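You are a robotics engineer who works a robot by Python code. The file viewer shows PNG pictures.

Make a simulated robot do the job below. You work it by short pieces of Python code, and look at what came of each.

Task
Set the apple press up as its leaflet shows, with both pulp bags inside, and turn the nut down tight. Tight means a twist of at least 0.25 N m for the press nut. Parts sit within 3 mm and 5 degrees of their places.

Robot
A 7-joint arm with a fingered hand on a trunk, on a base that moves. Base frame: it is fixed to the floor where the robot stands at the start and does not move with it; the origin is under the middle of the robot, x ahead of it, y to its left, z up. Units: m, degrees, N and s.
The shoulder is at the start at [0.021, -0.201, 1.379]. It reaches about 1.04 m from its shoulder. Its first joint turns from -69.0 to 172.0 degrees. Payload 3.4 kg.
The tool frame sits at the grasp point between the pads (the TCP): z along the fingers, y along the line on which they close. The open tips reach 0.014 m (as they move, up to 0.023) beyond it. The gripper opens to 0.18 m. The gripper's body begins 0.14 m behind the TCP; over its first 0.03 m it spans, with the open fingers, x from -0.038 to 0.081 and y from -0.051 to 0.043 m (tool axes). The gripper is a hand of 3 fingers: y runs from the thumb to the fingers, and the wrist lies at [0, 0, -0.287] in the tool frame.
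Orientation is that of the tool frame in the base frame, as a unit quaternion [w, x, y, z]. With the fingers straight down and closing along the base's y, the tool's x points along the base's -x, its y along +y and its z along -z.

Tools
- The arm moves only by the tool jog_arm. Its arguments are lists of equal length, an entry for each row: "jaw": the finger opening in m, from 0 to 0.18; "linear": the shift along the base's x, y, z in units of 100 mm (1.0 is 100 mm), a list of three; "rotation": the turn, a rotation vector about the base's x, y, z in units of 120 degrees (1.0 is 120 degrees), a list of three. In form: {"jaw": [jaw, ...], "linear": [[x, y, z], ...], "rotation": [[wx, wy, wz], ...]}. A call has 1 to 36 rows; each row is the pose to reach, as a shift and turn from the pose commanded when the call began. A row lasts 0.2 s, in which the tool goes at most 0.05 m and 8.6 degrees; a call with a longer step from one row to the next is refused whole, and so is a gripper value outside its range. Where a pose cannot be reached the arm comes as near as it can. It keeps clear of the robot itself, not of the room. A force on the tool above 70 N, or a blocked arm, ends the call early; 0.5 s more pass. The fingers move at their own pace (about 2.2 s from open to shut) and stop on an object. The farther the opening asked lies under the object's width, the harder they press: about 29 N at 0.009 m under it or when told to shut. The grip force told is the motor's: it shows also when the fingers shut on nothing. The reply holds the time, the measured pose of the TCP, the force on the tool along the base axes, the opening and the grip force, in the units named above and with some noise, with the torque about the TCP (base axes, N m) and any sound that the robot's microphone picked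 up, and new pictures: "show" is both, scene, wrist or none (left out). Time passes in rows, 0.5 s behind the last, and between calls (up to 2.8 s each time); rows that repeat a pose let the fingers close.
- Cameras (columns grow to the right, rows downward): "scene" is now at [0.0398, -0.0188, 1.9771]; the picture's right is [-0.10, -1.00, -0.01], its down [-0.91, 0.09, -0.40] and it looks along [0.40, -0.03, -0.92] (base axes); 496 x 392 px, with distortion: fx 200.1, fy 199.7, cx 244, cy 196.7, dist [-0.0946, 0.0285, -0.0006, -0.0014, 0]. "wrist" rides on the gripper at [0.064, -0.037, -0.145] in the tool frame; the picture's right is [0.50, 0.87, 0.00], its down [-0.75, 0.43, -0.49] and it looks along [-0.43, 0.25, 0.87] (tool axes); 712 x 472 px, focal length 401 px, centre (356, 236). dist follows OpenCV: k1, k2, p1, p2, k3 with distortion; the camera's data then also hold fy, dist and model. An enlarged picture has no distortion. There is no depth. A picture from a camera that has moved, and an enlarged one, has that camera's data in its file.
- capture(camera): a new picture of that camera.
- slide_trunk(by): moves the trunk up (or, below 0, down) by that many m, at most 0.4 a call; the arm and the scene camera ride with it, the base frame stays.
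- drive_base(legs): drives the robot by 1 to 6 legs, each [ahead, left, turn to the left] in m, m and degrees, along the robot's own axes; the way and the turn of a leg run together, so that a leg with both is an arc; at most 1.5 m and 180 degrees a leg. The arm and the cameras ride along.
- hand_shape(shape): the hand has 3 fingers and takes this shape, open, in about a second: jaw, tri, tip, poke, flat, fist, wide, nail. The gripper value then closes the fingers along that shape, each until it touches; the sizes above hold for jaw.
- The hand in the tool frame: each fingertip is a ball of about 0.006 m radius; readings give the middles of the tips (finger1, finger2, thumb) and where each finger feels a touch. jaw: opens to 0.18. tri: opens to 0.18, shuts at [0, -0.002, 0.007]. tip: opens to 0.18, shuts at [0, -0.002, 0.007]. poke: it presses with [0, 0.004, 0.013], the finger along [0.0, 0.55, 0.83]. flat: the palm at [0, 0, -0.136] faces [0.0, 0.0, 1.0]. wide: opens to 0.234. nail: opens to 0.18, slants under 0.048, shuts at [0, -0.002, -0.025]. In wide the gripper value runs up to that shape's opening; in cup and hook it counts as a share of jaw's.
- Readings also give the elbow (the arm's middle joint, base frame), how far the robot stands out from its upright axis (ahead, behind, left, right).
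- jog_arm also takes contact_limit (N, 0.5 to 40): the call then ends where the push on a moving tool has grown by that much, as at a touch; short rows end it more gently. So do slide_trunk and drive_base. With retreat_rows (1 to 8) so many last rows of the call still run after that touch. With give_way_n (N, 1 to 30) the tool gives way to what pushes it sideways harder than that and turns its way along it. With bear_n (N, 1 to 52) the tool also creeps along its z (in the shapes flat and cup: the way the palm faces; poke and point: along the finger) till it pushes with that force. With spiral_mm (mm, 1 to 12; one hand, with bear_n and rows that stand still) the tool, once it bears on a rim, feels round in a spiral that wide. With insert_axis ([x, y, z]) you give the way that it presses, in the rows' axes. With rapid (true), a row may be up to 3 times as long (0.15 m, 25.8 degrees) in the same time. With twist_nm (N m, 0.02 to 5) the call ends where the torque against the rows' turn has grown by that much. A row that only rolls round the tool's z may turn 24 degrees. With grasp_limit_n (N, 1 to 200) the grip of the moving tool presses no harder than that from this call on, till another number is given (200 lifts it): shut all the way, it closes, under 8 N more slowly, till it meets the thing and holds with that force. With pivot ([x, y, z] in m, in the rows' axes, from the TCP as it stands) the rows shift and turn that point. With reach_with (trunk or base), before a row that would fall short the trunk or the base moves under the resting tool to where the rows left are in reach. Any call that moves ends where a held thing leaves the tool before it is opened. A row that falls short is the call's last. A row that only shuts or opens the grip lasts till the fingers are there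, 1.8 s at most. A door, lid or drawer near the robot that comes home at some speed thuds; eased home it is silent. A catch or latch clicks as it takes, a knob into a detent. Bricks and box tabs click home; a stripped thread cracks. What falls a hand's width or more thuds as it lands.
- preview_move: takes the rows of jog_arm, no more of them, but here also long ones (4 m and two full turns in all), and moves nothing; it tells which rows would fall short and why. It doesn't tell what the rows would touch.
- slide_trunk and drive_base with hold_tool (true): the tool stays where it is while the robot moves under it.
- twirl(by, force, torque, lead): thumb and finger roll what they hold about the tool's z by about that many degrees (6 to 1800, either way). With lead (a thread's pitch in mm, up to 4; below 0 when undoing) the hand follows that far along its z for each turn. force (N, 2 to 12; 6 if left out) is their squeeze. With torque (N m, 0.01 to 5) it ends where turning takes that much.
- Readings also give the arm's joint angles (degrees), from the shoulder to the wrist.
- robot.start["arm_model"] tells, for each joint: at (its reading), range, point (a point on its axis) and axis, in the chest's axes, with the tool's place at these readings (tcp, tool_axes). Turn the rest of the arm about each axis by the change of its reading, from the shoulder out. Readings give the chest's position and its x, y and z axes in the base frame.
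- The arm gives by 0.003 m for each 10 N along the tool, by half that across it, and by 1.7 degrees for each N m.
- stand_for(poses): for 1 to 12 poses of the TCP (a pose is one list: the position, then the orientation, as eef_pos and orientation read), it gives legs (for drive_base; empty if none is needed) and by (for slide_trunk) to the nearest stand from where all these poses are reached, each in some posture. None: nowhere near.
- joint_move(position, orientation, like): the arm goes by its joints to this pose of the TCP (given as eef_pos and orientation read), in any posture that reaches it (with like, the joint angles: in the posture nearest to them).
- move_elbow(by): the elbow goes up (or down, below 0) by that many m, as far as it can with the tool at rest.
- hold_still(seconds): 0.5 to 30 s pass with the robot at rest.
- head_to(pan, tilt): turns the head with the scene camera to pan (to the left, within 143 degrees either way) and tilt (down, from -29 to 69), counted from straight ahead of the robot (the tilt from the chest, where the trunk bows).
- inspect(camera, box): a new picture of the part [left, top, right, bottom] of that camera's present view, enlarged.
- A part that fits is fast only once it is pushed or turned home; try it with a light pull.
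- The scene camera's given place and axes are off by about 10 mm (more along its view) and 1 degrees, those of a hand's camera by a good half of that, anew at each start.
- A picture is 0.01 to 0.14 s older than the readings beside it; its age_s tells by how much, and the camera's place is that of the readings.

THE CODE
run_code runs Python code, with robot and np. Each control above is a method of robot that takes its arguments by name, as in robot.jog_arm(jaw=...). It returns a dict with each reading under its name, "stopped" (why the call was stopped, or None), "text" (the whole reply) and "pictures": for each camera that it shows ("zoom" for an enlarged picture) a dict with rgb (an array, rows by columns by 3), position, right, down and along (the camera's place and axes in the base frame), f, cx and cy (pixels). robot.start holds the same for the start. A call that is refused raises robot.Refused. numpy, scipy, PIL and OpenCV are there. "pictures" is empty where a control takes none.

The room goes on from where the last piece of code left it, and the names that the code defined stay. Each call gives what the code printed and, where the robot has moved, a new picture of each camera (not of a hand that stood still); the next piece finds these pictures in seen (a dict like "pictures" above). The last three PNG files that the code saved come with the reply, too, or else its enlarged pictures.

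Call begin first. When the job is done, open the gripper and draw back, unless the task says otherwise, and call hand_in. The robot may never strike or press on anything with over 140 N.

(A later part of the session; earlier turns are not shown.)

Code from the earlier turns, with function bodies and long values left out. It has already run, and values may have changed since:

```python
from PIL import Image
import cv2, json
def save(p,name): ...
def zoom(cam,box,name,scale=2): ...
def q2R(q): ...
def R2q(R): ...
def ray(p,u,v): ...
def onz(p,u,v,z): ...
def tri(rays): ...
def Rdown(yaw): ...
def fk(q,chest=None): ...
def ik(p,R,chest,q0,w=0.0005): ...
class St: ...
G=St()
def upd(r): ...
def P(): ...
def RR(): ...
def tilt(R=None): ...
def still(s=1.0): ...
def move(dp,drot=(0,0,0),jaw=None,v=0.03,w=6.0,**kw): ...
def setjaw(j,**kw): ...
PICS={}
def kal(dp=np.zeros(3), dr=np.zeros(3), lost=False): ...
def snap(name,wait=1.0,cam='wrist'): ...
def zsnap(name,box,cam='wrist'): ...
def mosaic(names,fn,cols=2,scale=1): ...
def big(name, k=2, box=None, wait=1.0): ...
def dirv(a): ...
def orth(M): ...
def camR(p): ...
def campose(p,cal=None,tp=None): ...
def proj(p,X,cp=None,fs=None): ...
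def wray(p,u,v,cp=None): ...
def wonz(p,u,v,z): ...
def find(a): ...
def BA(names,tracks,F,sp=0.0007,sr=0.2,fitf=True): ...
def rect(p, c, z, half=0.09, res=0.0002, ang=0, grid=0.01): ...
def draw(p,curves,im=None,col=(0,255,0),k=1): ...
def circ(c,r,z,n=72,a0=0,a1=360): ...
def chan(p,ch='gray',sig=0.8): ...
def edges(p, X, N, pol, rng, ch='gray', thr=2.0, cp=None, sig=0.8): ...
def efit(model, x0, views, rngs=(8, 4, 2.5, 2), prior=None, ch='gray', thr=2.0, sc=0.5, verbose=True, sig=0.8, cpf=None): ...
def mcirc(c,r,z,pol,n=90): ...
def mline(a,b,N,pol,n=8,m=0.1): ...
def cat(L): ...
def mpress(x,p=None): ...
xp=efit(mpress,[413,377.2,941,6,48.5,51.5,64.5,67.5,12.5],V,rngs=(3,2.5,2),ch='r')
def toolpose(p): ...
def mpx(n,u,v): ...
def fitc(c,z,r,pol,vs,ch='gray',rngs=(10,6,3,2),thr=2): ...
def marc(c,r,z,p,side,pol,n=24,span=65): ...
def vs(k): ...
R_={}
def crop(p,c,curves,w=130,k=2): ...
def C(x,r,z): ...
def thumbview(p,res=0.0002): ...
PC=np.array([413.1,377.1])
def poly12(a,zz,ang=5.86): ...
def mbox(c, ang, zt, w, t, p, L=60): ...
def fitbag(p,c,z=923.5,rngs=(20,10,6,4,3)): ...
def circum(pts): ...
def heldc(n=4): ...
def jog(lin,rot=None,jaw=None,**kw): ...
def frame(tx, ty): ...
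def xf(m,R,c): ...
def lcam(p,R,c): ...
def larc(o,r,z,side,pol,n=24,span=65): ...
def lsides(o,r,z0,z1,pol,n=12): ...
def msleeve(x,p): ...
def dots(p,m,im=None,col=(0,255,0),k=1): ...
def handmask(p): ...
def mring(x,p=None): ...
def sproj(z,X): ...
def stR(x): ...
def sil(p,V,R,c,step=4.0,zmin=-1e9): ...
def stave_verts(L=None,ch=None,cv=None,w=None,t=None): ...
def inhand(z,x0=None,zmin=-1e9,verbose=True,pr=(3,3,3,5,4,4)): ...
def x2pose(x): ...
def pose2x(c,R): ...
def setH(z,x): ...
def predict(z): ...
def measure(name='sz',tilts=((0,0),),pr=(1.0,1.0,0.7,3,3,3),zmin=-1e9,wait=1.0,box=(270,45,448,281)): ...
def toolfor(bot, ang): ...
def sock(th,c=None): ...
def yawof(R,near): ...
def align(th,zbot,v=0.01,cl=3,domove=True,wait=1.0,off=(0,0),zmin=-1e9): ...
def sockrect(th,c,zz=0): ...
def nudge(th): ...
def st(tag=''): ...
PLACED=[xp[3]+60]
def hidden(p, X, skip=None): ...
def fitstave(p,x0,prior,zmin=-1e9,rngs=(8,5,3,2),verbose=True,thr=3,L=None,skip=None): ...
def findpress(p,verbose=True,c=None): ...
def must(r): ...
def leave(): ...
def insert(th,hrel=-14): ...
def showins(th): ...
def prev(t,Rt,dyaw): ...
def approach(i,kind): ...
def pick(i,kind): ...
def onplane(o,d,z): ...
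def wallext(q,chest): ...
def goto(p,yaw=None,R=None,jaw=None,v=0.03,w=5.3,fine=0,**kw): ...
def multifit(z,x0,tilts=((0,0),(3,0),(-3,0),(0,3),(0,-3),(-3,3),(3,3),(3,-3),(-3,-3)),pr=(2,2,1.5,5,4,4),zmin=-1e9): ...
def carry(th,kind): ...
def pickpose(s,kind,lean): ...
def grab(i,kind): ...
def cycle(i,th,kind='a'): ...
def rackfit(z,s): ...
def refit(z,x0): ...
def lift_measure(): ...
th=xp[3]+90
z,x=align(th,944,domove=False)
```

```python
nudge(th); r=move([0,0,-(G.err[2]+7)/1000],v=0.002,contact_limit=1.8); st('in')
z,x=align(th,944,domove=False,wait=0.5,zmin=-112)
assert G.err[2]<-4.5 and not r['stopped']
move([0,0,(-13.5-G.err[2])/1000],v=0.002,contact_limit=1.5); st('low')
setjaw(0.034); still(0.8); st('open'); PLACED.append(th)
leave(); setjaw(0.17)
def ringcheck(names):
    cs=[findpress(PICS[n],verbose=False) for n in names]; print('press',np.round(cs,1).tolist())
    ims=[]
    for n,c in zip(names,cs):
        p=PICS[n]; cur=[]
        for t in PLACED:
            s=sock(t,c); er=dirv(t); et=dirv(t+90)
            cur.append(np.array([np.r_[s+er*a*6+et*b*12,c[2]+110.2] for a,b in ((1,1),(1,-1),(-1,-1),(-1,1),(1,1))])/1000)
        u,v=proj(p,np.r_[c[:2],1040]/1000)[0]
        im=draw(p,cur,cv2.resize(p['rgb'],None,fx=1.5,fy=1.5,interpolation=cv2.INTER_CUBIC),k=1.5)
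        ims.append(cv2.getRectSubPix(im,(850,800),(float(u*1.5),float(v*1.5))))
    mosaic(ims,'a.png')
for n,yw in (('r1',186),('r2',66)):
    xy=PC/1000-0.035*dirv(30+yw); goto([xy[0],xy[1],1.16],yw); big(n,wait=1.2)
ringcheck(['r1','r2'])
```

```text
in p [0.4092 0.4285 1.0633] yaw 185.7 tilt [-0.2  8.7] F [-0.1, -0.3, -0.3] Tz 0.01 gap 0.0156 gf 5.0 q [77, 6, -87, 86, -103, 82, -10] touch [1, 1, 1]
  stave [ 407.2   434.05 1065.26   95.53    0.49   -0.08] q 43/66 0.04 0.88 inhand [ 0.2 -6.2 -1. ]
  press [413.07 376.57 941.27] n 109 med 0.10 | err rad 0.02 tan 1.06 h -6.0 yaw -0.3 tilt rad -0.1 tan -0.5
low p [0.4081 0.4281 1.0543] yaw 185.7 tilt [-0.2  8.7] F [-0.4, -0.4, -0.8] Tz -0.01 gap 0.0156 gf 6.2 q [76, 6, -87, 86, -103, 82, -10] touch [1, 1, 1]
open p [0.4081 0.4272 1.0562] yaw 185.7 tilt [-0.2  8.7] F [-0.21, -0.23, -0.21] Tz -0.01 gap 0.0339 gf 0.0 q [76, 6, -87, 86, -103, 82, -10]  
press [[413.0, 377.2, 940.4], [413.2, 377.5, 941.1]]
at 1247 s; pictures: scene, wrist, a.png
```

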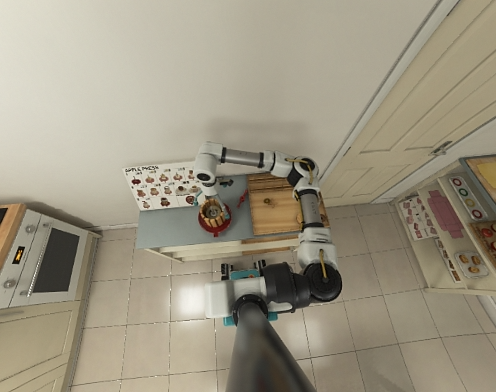

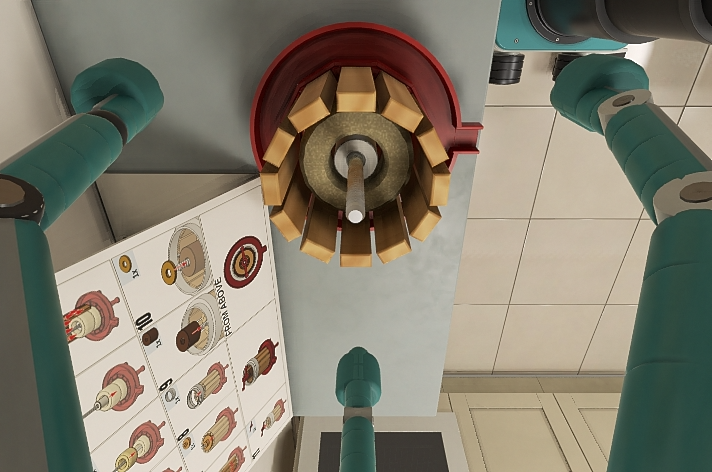

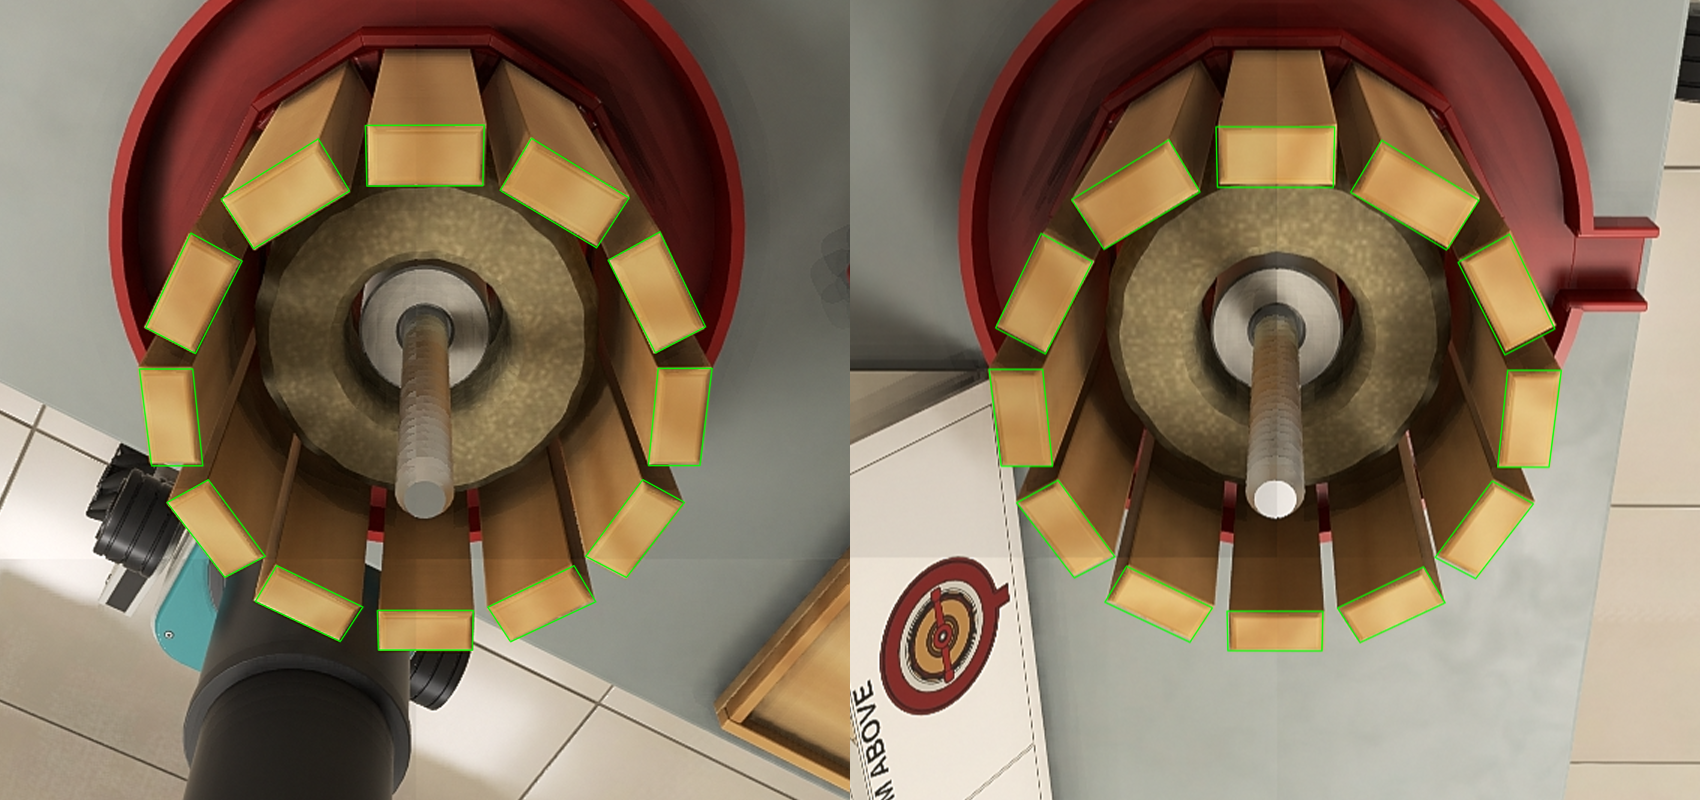

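```python
def mplate(x,p):
    R=frame(x[3],x[4]); o=lcam(p,R,x[:3])
    return xf(cat([mcirc([0,0],7.0,-0.4,0,30),larc(o,19.9,-0.6,'far',0,24,70),larc(o,19.6,-0.2,'near',0,24,70),larc(o,46.9,-16.0,'far',0,50,100)]),R,x[:3])
pl=R_['plate']; YP=170.9
goto([0.42,0.15,1.15],120,jaw=0.06); goto([pl[0]/1000,pl[1]/1000,1.05],YP); goto([pl[0]/1000,pl[1]/1000,0.95],YP,v=0.015,fine=1); p=big('pl1'); p['mask']=handmask(p); st()
x=efit(mplate,[pl[0],pl[1],917.8,0,0],[p],prior=[5,5,1,0.2,0.2],ch='rgb'); print(toolpose(p)[0])
Image.fromarray(dots(p,mplate(x,p))).save('a.png')
```

```text
p [ 0.4114 -0.1546  0.9498] yaw 171.2 tilt [0.1 0.1] F [0.04, 0.32, 0.0] Tz -0.02 gap 0.0598 gf 0.0 q [64, 80, -91, 107, -103, 66, -46]  
fit [ 409.27 -156.13  914.91   -0.05   -0.03] n 116/128 med 0.36 in 0.79
[ 0.4113 -0.1538  0.9499]
at 1258 s; pictures: scene, wrist, a.png
```

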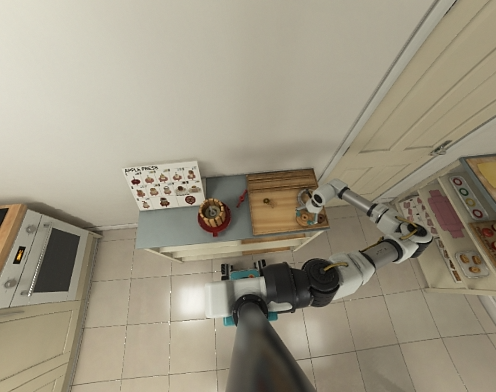

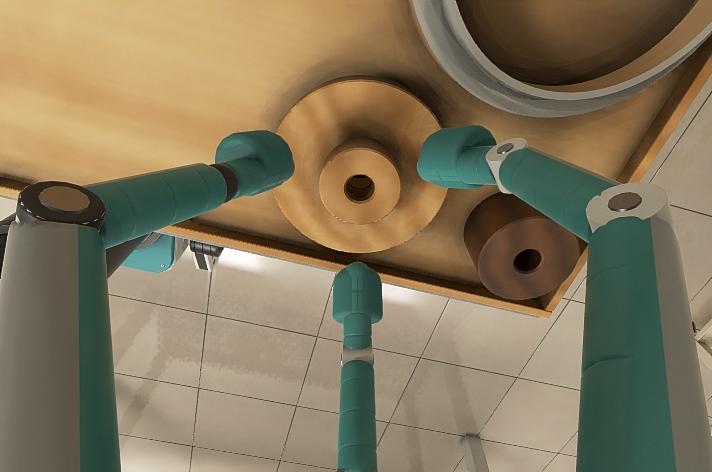

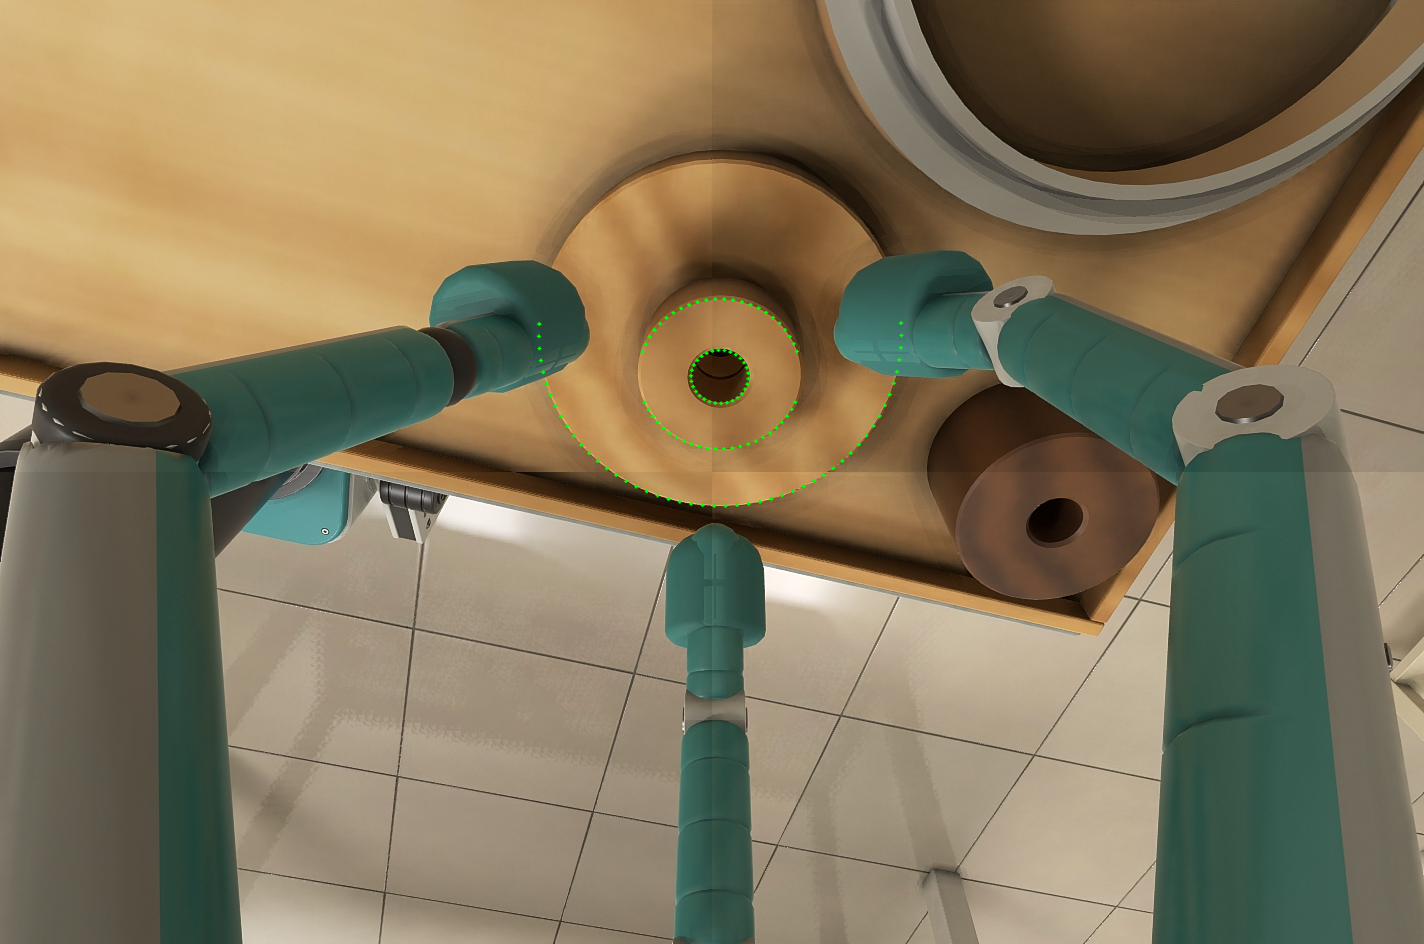

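```python
def mplate2(x,p):
    o=campose(p)[0]*1000-x[:3]
    return xf(cat([larc(o,x[3],0,'far',0,30,100),larc(o,x[4],x[5],'far',0,50,100),larc(o,x[4],x[6],'near',0,40,70),larc(o,x[7],0,'near',0,20,80)]),np.eye(3),x[:3])
xd=efit(mplate2,[410.5,-155.7,916.5,19.8,46.7,-16,-30,7.2],[PICS[n] for n in ('t2','t3','t4','t5','pl1')],ch='rgb',rngs=(6,4,3,2))
goto([0.4103,-0.1558,0.925],YP,jaw=0.056,v=0.008,contact_limit=3); st()
move([0,0,-0.015],v=0.002,contact_limit=1.5); st(); print(G.r.get('touch'))
```

```text
fit [ 411.28 -155.5   919.36   19.44   46.13  -15.9   -31.26    7.07] n 636/700 med 0.59 in 0.74
 p [ 0.4115 -0.1571  0.9281] yaw 170.8 tilt [-0.  -0.2] F [0.4, 0.1, -0.5] Tz 0.01 gap 0.0559 gf 0.0 q [62, 78, -91, 105, -105, 64, -45]  
  !! stopped in row 8: the force on the tool changed by as much as was asked; the commanded pose now lies on the row's line, as far along as the tool got | 
 p [ 0.4109 -0.1558  0.9191] yaw 170.9 tilt [-0.  -0.2] F [0.0, -0.3, -0.3] Tz 0.01 gap 0.0563 gf 0.0 q [61, 77, -92, 104, -105, 63, -45]  
None
at 1262 s; pictures: scene, wrist
```

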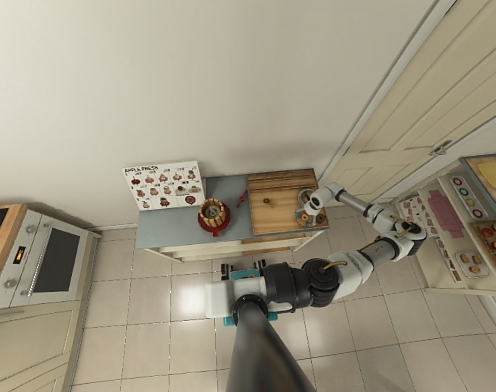

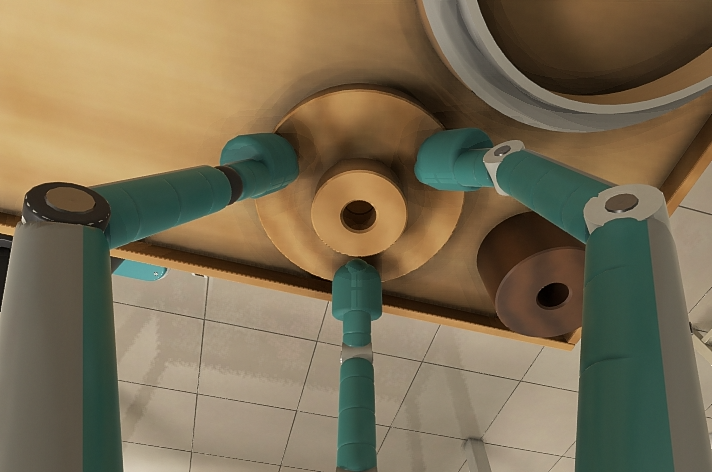

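```python
move([0,0,0.0008]); setjaw(0.0,grasp_limit_n=7); still(1.5); st(); print(G.r.get('touch'))
move([0,0,0.03],v=0.008); still(0.8); st()
assert G.r['mean force'][2]<-0.3
goto([G.ep[0],G.ep[1],1.14],YP,v=0.025); goto([0.413,0.377,1.14],YP,v=0.025); goto([0.413,0.377,1.131],YP,fine=1)
p=big('pl2',wait=1.5); st(); c=findpress(p); tp=toolpose(p)[0]*1000
def mplate(x,p):
    R=frame(x[3],x[4]); o=lcam(p,R,x[:3])
    return xf(cat([larc(o,7.07,0,'near',0,20,80),larc(o,19.44,0,'far',0,30,100),larc(o,46.13,-15.9,'far',0,50,100),larc(o,46.13,-31.3,'near',0,40,70)]),R,x[:3])
x=efit(mplate,[tp[0],tp[1],tp[2]-0.5,0,0],[p],prior=[4,4,2,2,2],ch='rgb'); print(x[:3]-tp,heldc(2))
Image.fromarray(draw(p,[C(c,98.1,c[2]-4.4)],dots(p,mplate(x,p)))).save('a.png')
```

```text
p [ 0.4122 -0.1549  0.9199] yaw 170.9 tilt [-0.  -0.2] F [0.05, -0.04, -0.21] Tz 0.03 gap 0.0358 gf 4.3 q [61, 78, -92, 104, -105, 63, -45] touch [1, 1, 1]
[[0.0168, 0.0107, 0.0073], [-0.0171, 0.0093, 0.0069], [-0.0005, -0.018, 0.0066]]
 p [ 0.4094 -0.1541  0.9514] yaw 170.9 tilt [ 0.1 -0.1] F [-0.29, 0.0, -1.05] Tz 0.02 gap 0.0353 gf 7.0 q [63, 80, -90, 107, -104, 67, -45] touch [1, 1, 1]
 p [0.4129 0.3783 1.1322] yaw 170.9 tilt [-0.  -0.3] F [-0.16, 0.02, -0.72] Tz 0.0 gap 0.0347 gf 7.2 q [82, 6, -82, 88, -99, 97, 6] touch [1, 1, 1]
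fit [412.68 377.69 940.59] n 82/134 med 0.08 in 1.00
fit [ 413.79  376.48 1130.47   -0.26   -0.47] n 110/140 med 0.29 in 0.87
[ 0.6873 -0.9588 -1.4245] (array([0.0003, 0.0016]), array([0.0001, 0.0004]))
at 1283 s; pictures: scene, wrist, a.png
```

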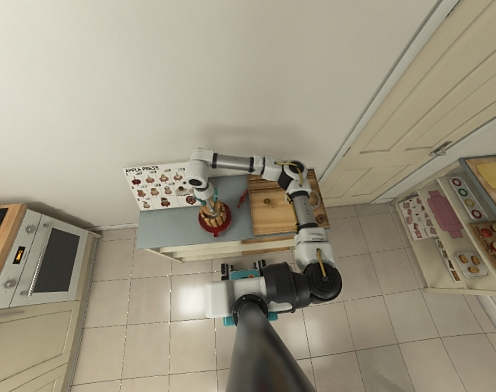

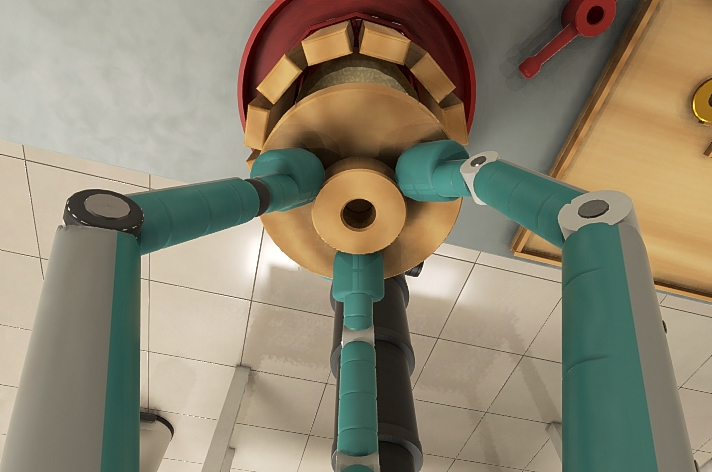

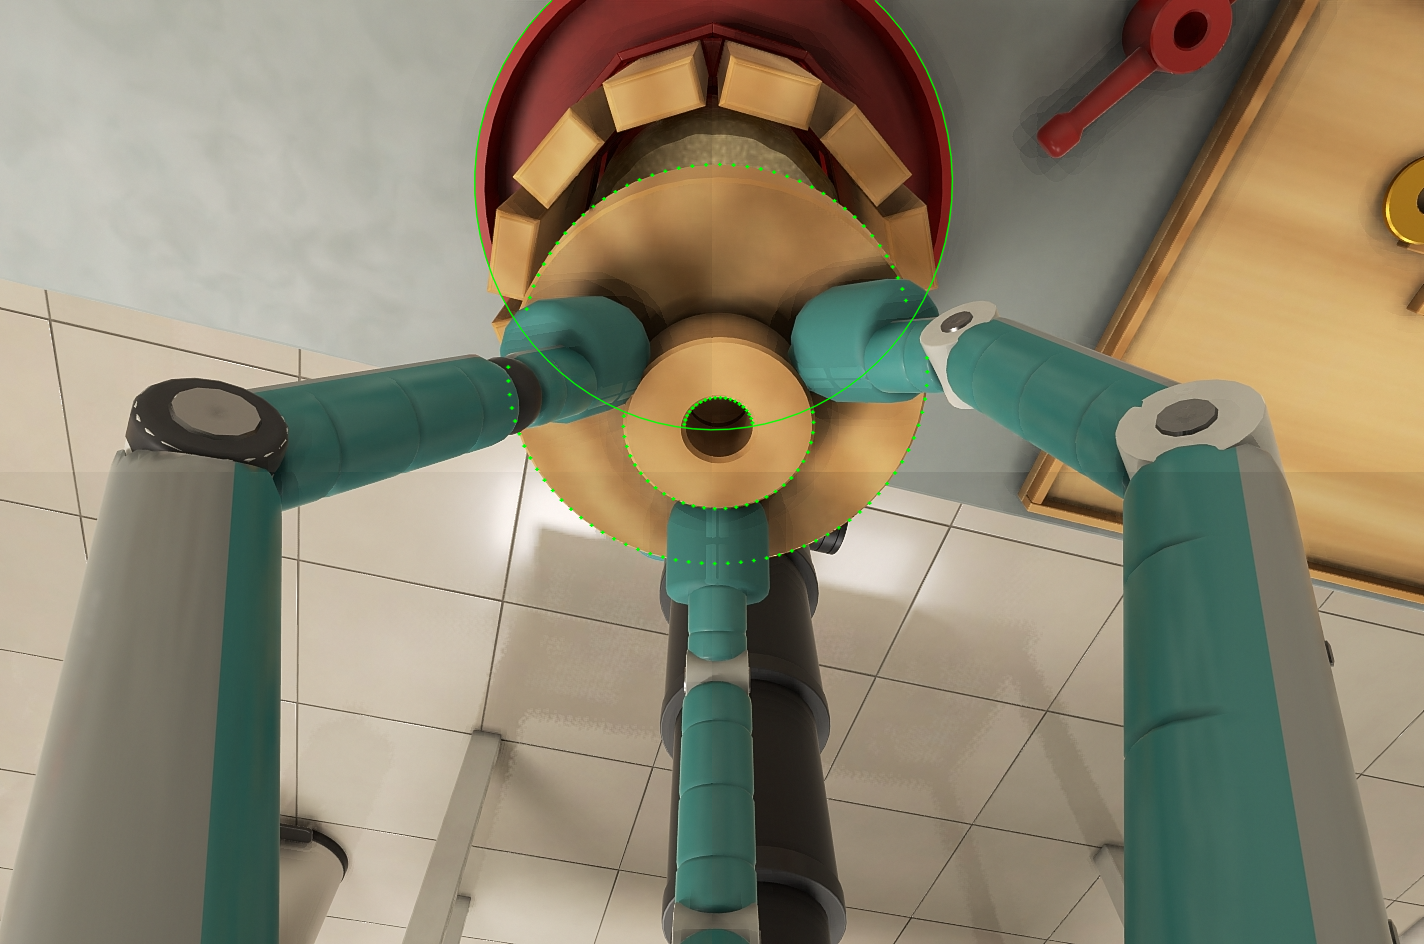

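```python
d=(c[:2]-x[:2])/1000; move([d[0],d[1],0])
r=move([0,0,-0.018],v=0.003,contact_limit=2.5); st()
assert not r['stopped']
r=move([0,0,1.06-G.ep[2]],v=0.008,contact_limit=2.5); st()
assert not r['stopped']
r=move([0,0,1.032-G.ep[2]],v=0.003,contact_limit=2.0); still(0.8); st(); print(G.r.get('touch'))
```

```text
p [0.4122 0.3771 1.1139] yaw 170.9 tilt [-0.  -0.3] F [-0.8, -0.1, 0.2] Tz 0.01 gap 0.0347 gf 6.5 q [80, 6, -84, 88, -100, 95, 6] touch [1, 1, 1]
 p [0.4118 0.3767 1.0609] yaw 170.9 tilt [-0.  -0.3] F [-0.7, 0.4, -0.8] Tz 0.03 gap 0.0347 gf 7.4 q [76, 7, -87, 87, -104, 91, 5] touch [1, 1, 1]
  !! stopped in row 13: the force on the tool changed by as much as was asked; the commanded pose now lies on the row's line, as far along as the tool got | 
 p [0.412  0.3764 1.0401] yaw 170.9 tilt [-0.  -0.3] F [-0.01, -0.2, -0.94] Tz 0.02 gap 0.0339 gf 6.5 q [75, 6, -88, 86, -105, 90, 4] touch [1, 1, 1]
[[0.0173, 0.0116, 0.0076], [-0.0168, 0.0082, 0.0072], [-0.0014, -0.0181, 0.0079]]
at 1293 s; pictures: scene, wrist
```

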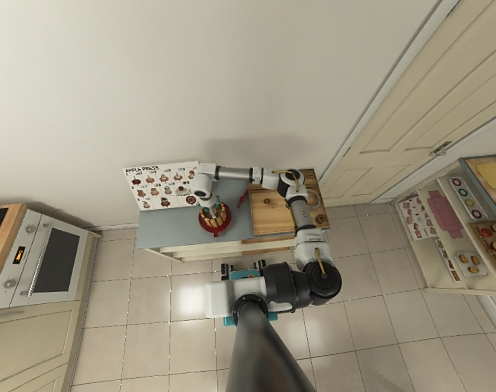

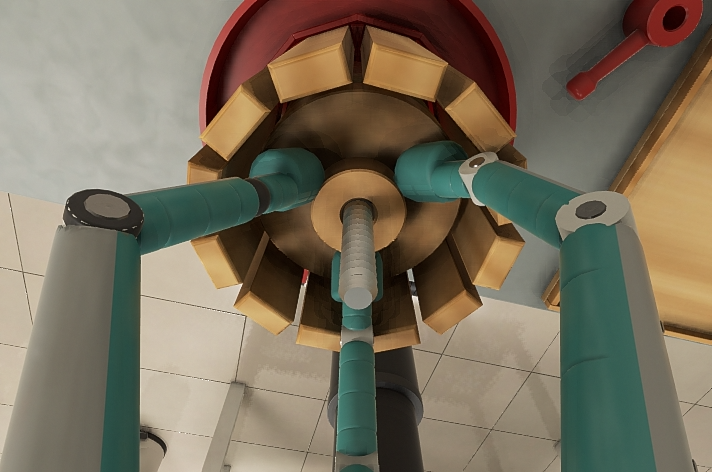

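```python
move([0,0,-0.0005]); setjaw(0.046); still(0.8); st()
must(move([0,0,0.035],v=0.006,contact_limit=3)); must(move([0,0,1.16-G.ep[2]],v=0.02)); setjaw(0.17)
for n,yw in (('r1',171),('r2',81)):
    xy=PC/1000-0.02*dirv(30+yw); goto([xy[0],xy[1],1.16],yw); big(n,wait=1.2)
ringcheck(['r1','r2'])
def mplate3(x,p):
    R=frame(x[3],x[4]); o=lcam(p,R,x[:3])
    m=xf(cat([larc(o,19.44,0,'far',0,40,100),larc(o,19.44,0,'near',0,30,70),larc(o,46.13,-15.9,'far',0,50,100)]),R,x[:3]); return m
x=efit(mplate3,[413,377,1038,0,0],[PICS['r1'],PICS['r2']],prior=[1,1,5,2,2],ch='rgb')
```

```text
p [0.4132 0.3777 1.0367] yaw 170.9 tilt [-0.  -0.3] F [0.11, 0.09, -0.05] Tz 0.02 gap 0.0464 gf 0.0 q [75, 6, -88, 86, -105, 90, 4]  
press [[412.5, 376.4, 940.5], [412.9, 377.0, 940.9]]
fit [ 411.89  376.55 1034.65    0.05    0.63] n 235/240 med 0.34 in 0.86
at 1311 s; pictures: scene, wrist, a.png
```

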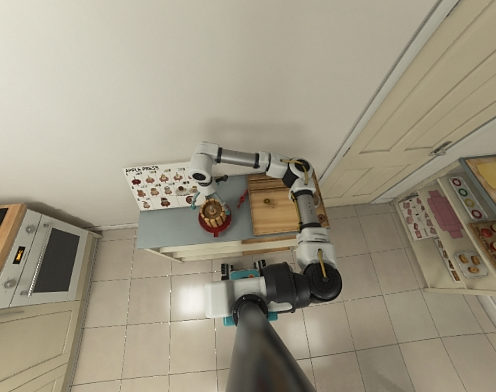

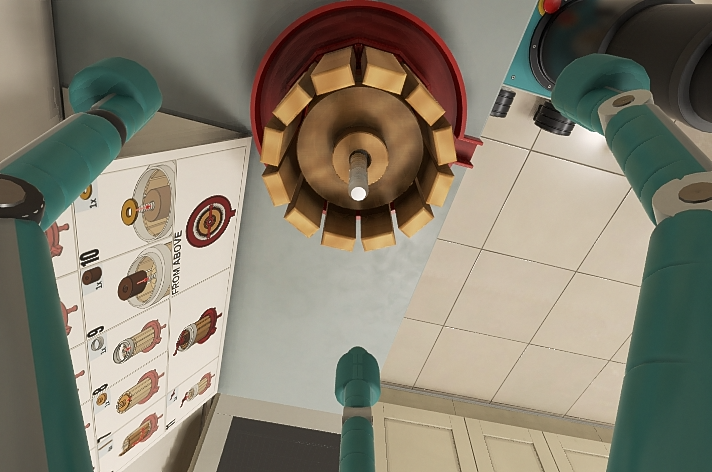

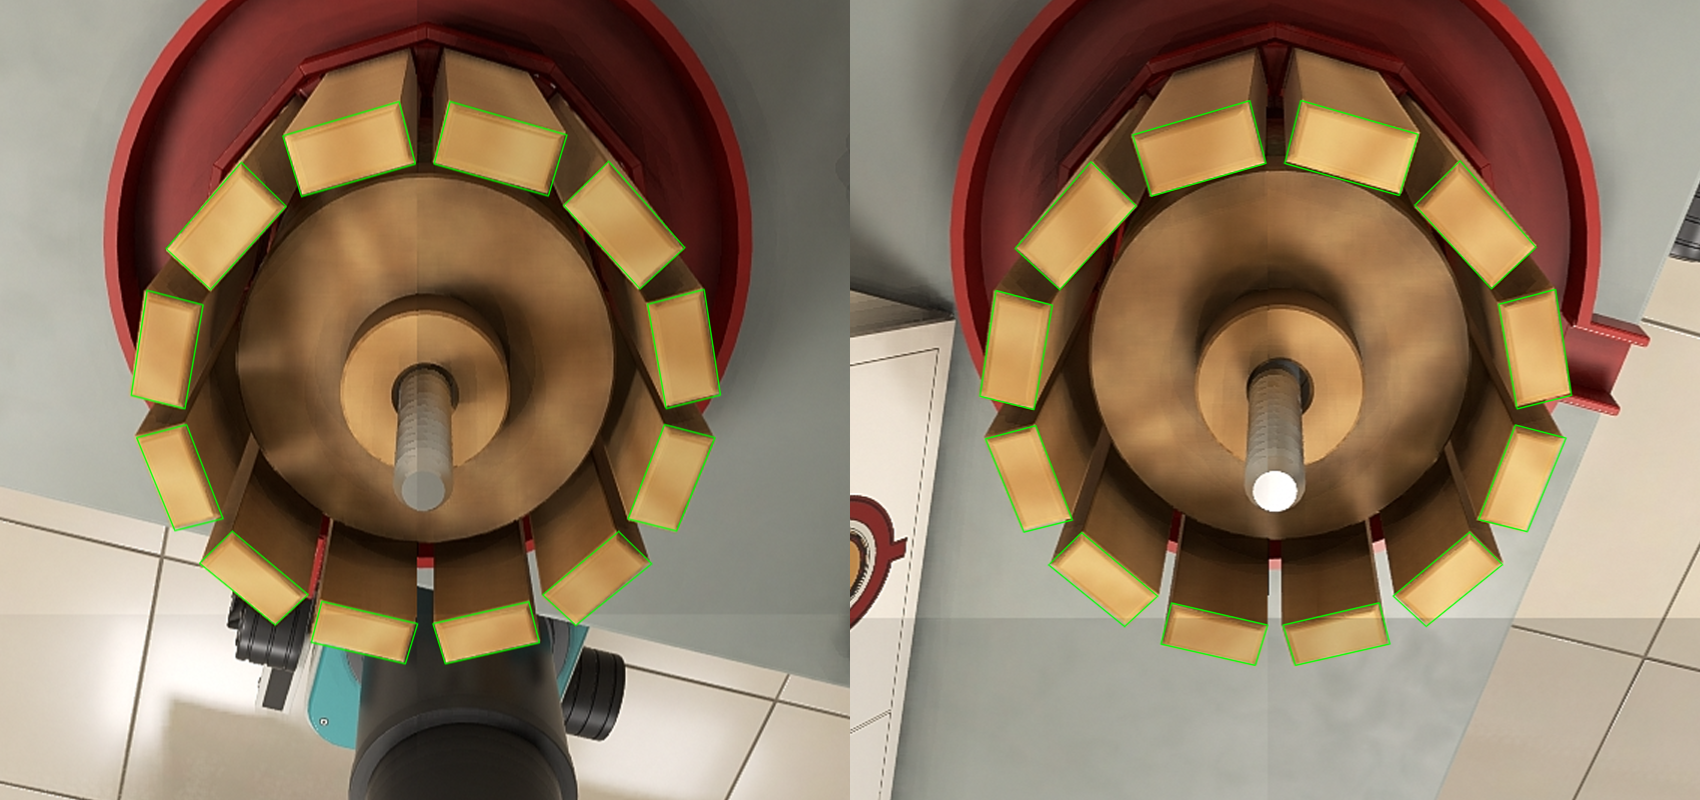

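```python
h=R_['hoop']
goto([0.48,0.1,1.16],130)
for n,yw,d,zz in (('hp1',200,0.06,1.02),('hp2',80,0.06,1.02),('hp3',140,0.0,0.99)):
    xy=h[:2]/1000-d*dirv(30+yw); goto([xy[0],xy[1],zz],yw,jaw=0.18); p=big(n,wait=1.2); p['mask']=handmask(p)
ims=[]
for n in ('hp1','hp2'):
    p=PICS[n]; ims.append(draw(p,[C(h,55.8,923.7)])[100:750,350:1080])
mosaic(ims,'a.png',scale=1.3)
```

```text
at 1335 s; pictures: scene, wrist, a.png
```

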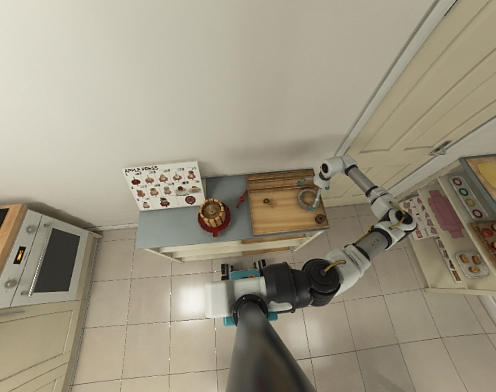

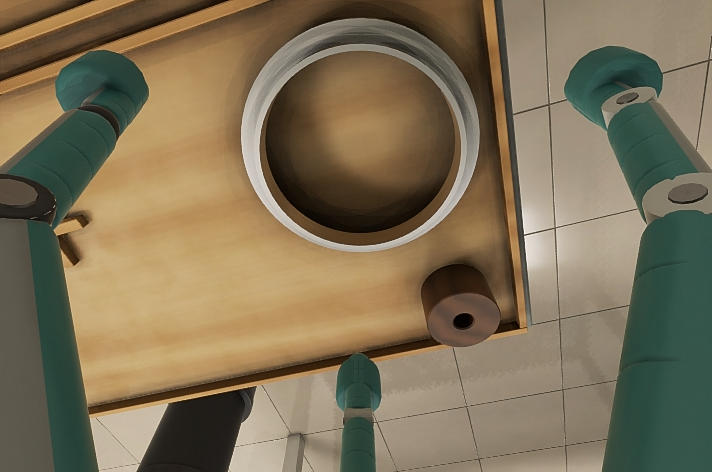

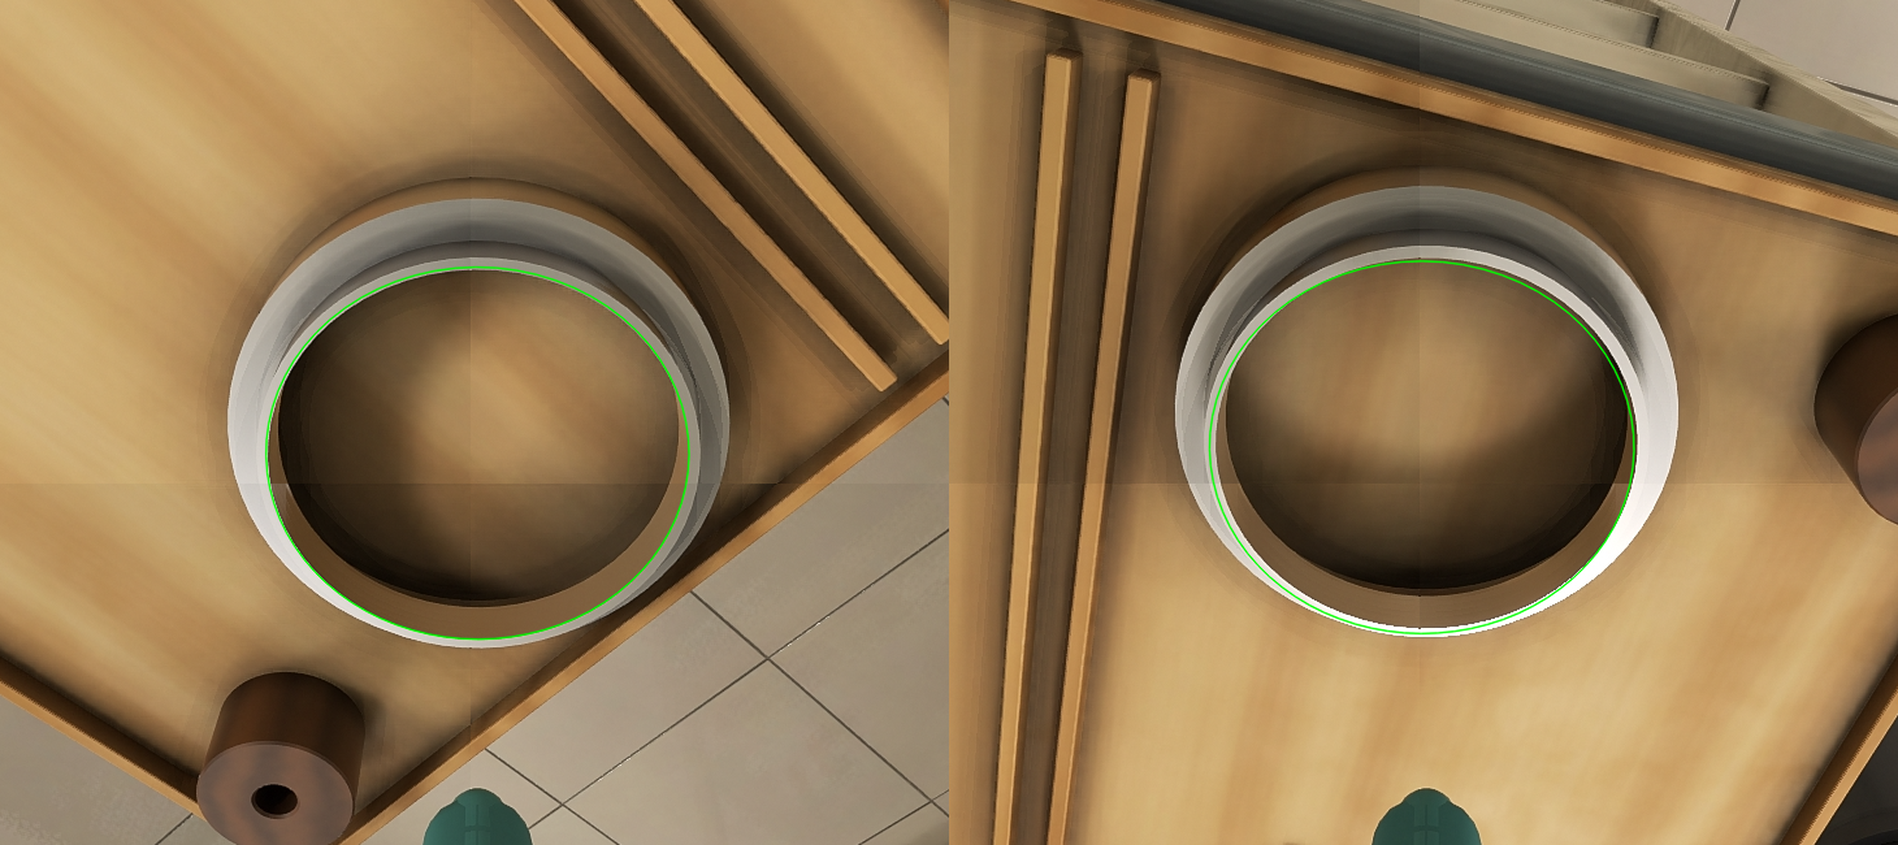

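```python
HV=[PICS[n] for n in ('hp1','hp2','hp3')]
def mhoopd(x,p):
    i=[id(v) for v in HV].index(id(p)); c=x[:3]+x[9+3*i:12+3*i]; o=campose(p)[0]*1000-c
    return xf(cat([mcirc([0,0],x[3],0,1,80),larc(o,x[4],0,'far',-1,20,25),larc(o,x[5],x[6],'near',-1,60,95),larc(o,x[3],x[7],'far',0,30,60),larc(o,x[5],x[8],'near',0,14,35)]),np.eye(3),c)
x0=[535.7,-201,923,55.5,58.5,70,-17,-16,-36]+[0]*9
xh=efit(mhoopd,x0,HV,ch='b',rngs=(8,5,3,2),prior=[5,5,5,3,3,3,5,5,5]+[0.6]*9,thr=1.0)
mosaic([dots(p,mhoopd(xh,p))[:750,350:1080] for p in HV[::2]],'a.png',scale=1.3)
```

```text
fit [ 536.03 -200.83  922.14   55.73   58.84   69.28  -13.88  -15.96  -35.34   -0.01   -0.24    0.7    -0.72   -0.02   -0.48    0.73    0.26   -0.24] n 608/612 med 0.09 in 0.98
at 1335 s; pictures: a.png
```

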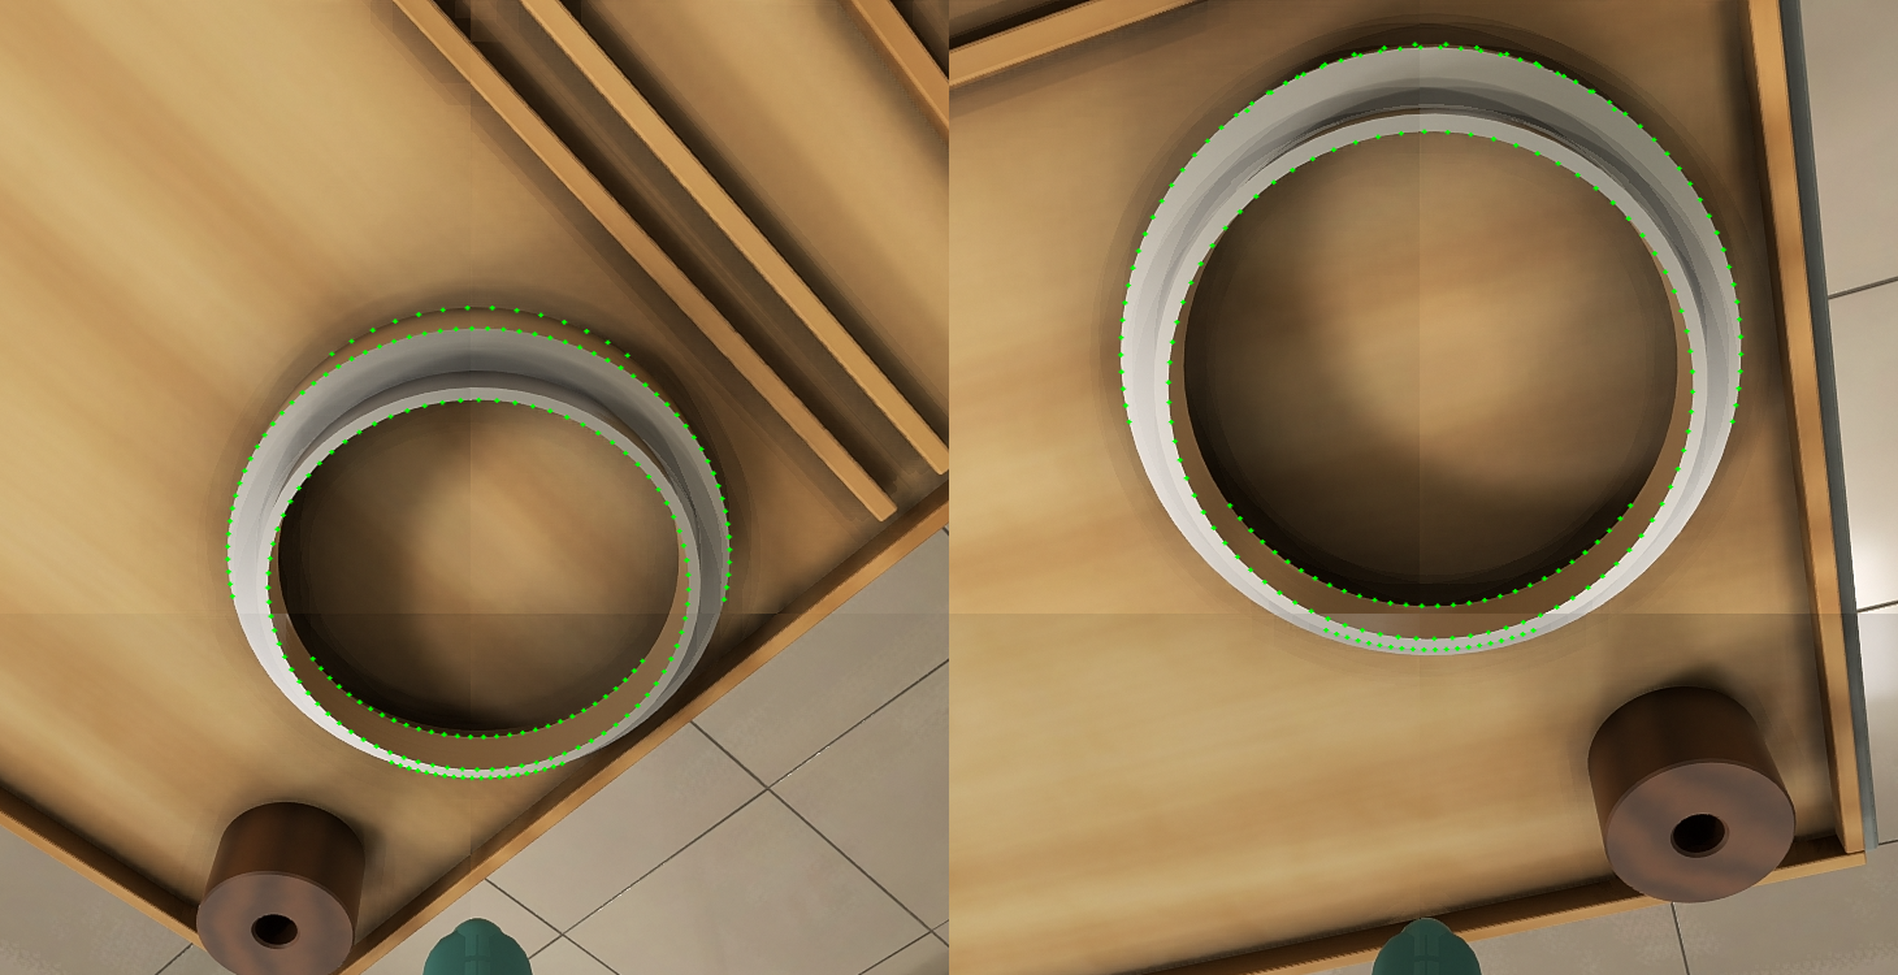

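```python
YH=155.9
def mhoop(x,p):
    R=frame(x[3],x[4]); o=lcam(p,R,x[:3])
    return xf(cat([mcirc([0,0],55.73,0,0,120),larc(o,69.28,-13.9,'near',0,60,95),larc(o,55.73,-15.96,'far',0,30,60)]),R,x[:3])
goto([0.536,-0.2008,0.95],YH,jaw=0.134,v=0.012,fine=1); p=big('hp4'); p['mask']=handmask(p)
x=efit(mhoop,[536,-200.8,922.1,0,0],[p],prior=[4,4,1,0.3,0.3],ch='rgb',rngs=(10,5,3,2)); tp=toolpose(p)[0]*1000; print(tp)
assert np.linalg.norm(x[:2]-tp[:2])<4
move([(x[0]-tp[0])/1000,(x[1]-tp[1])/1000,0]); r=move([0,0,(x[2]+1.6-tp[2])/1000],v=0.004,contact_limit=2.5); st()
setjaw(0.0,grasp_limit_n=13); still(1.5); st(); print(G.r.get('touch'))
move([0,0,0.015],v=0.004); still(0.8); st(); print(G.r.get('touch'))
p=big('hp5',wait=0); p['mask']=handmask(p); tp=toolpose(p)[0]*1000
x=efit(mhoop,[tp[0],tp[1],tp[2]-1.6,0,0],[p],prior=[4,4,3,2,2],ch='rgb',rngs=(12,6,3,2)); print(x[:3]-tp)
Image.fromarray(dots(p,mhoop(x,p))).save('a.png')
```

```text
fit [ 535.7  -200.93  921.85    0.18   -0.02] n 210/210 med 0.09 in 1.00
[ 536.1523 -200.7402  950.3222]
 p [ 0.5356 -0.2018  0.9239] yaw 155.8 tilt [-0.1  0.1] F [0.4, 1.2, 0.5] Tz -0.02 gap 0.132 gf 0.1 q [62, 67, -85, 78, -97, 67, -48]  
 p [ 0.5358 -0.2014  0.9239] yaw 155.8 tilt [-0.1  0. ] F [0.08, 1.01, 1.28] Tz 0.01 gap 0.109 gf 13.1 q [62, 67, -85, 78, -97, 67, -48] touch [1, 1, 1]
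[[0.0516, 0.03, 0.0082], [-0.0506, 0.0301, 0.0077], [0.0004, -0.0571, 0.0064]]
 p [ 0.5358 -0.2012  0.9394] yaw 155.8 tilt [-0.1  0.1] F [-0.14, 0.28, -1.48] Tz 0.02 gap 0.1086 gf 12.5 q [63, 68, -84, 80, -97, 69, -48] touch [1, 1, 1]
[[0.0505, 0.0306, 0.0073], [-0.0511, 0.0315, 0.0068], [0.0003, -0.057, 0.0064]]
fit [ 535.48 -203.02  935.91   -0.09   -0.19] n 191/210 med 0.14 in 0.99
[-0.0004 -1.9558 -2.3521]
at 1346 s; pictures: scene, wrist, a.png
```

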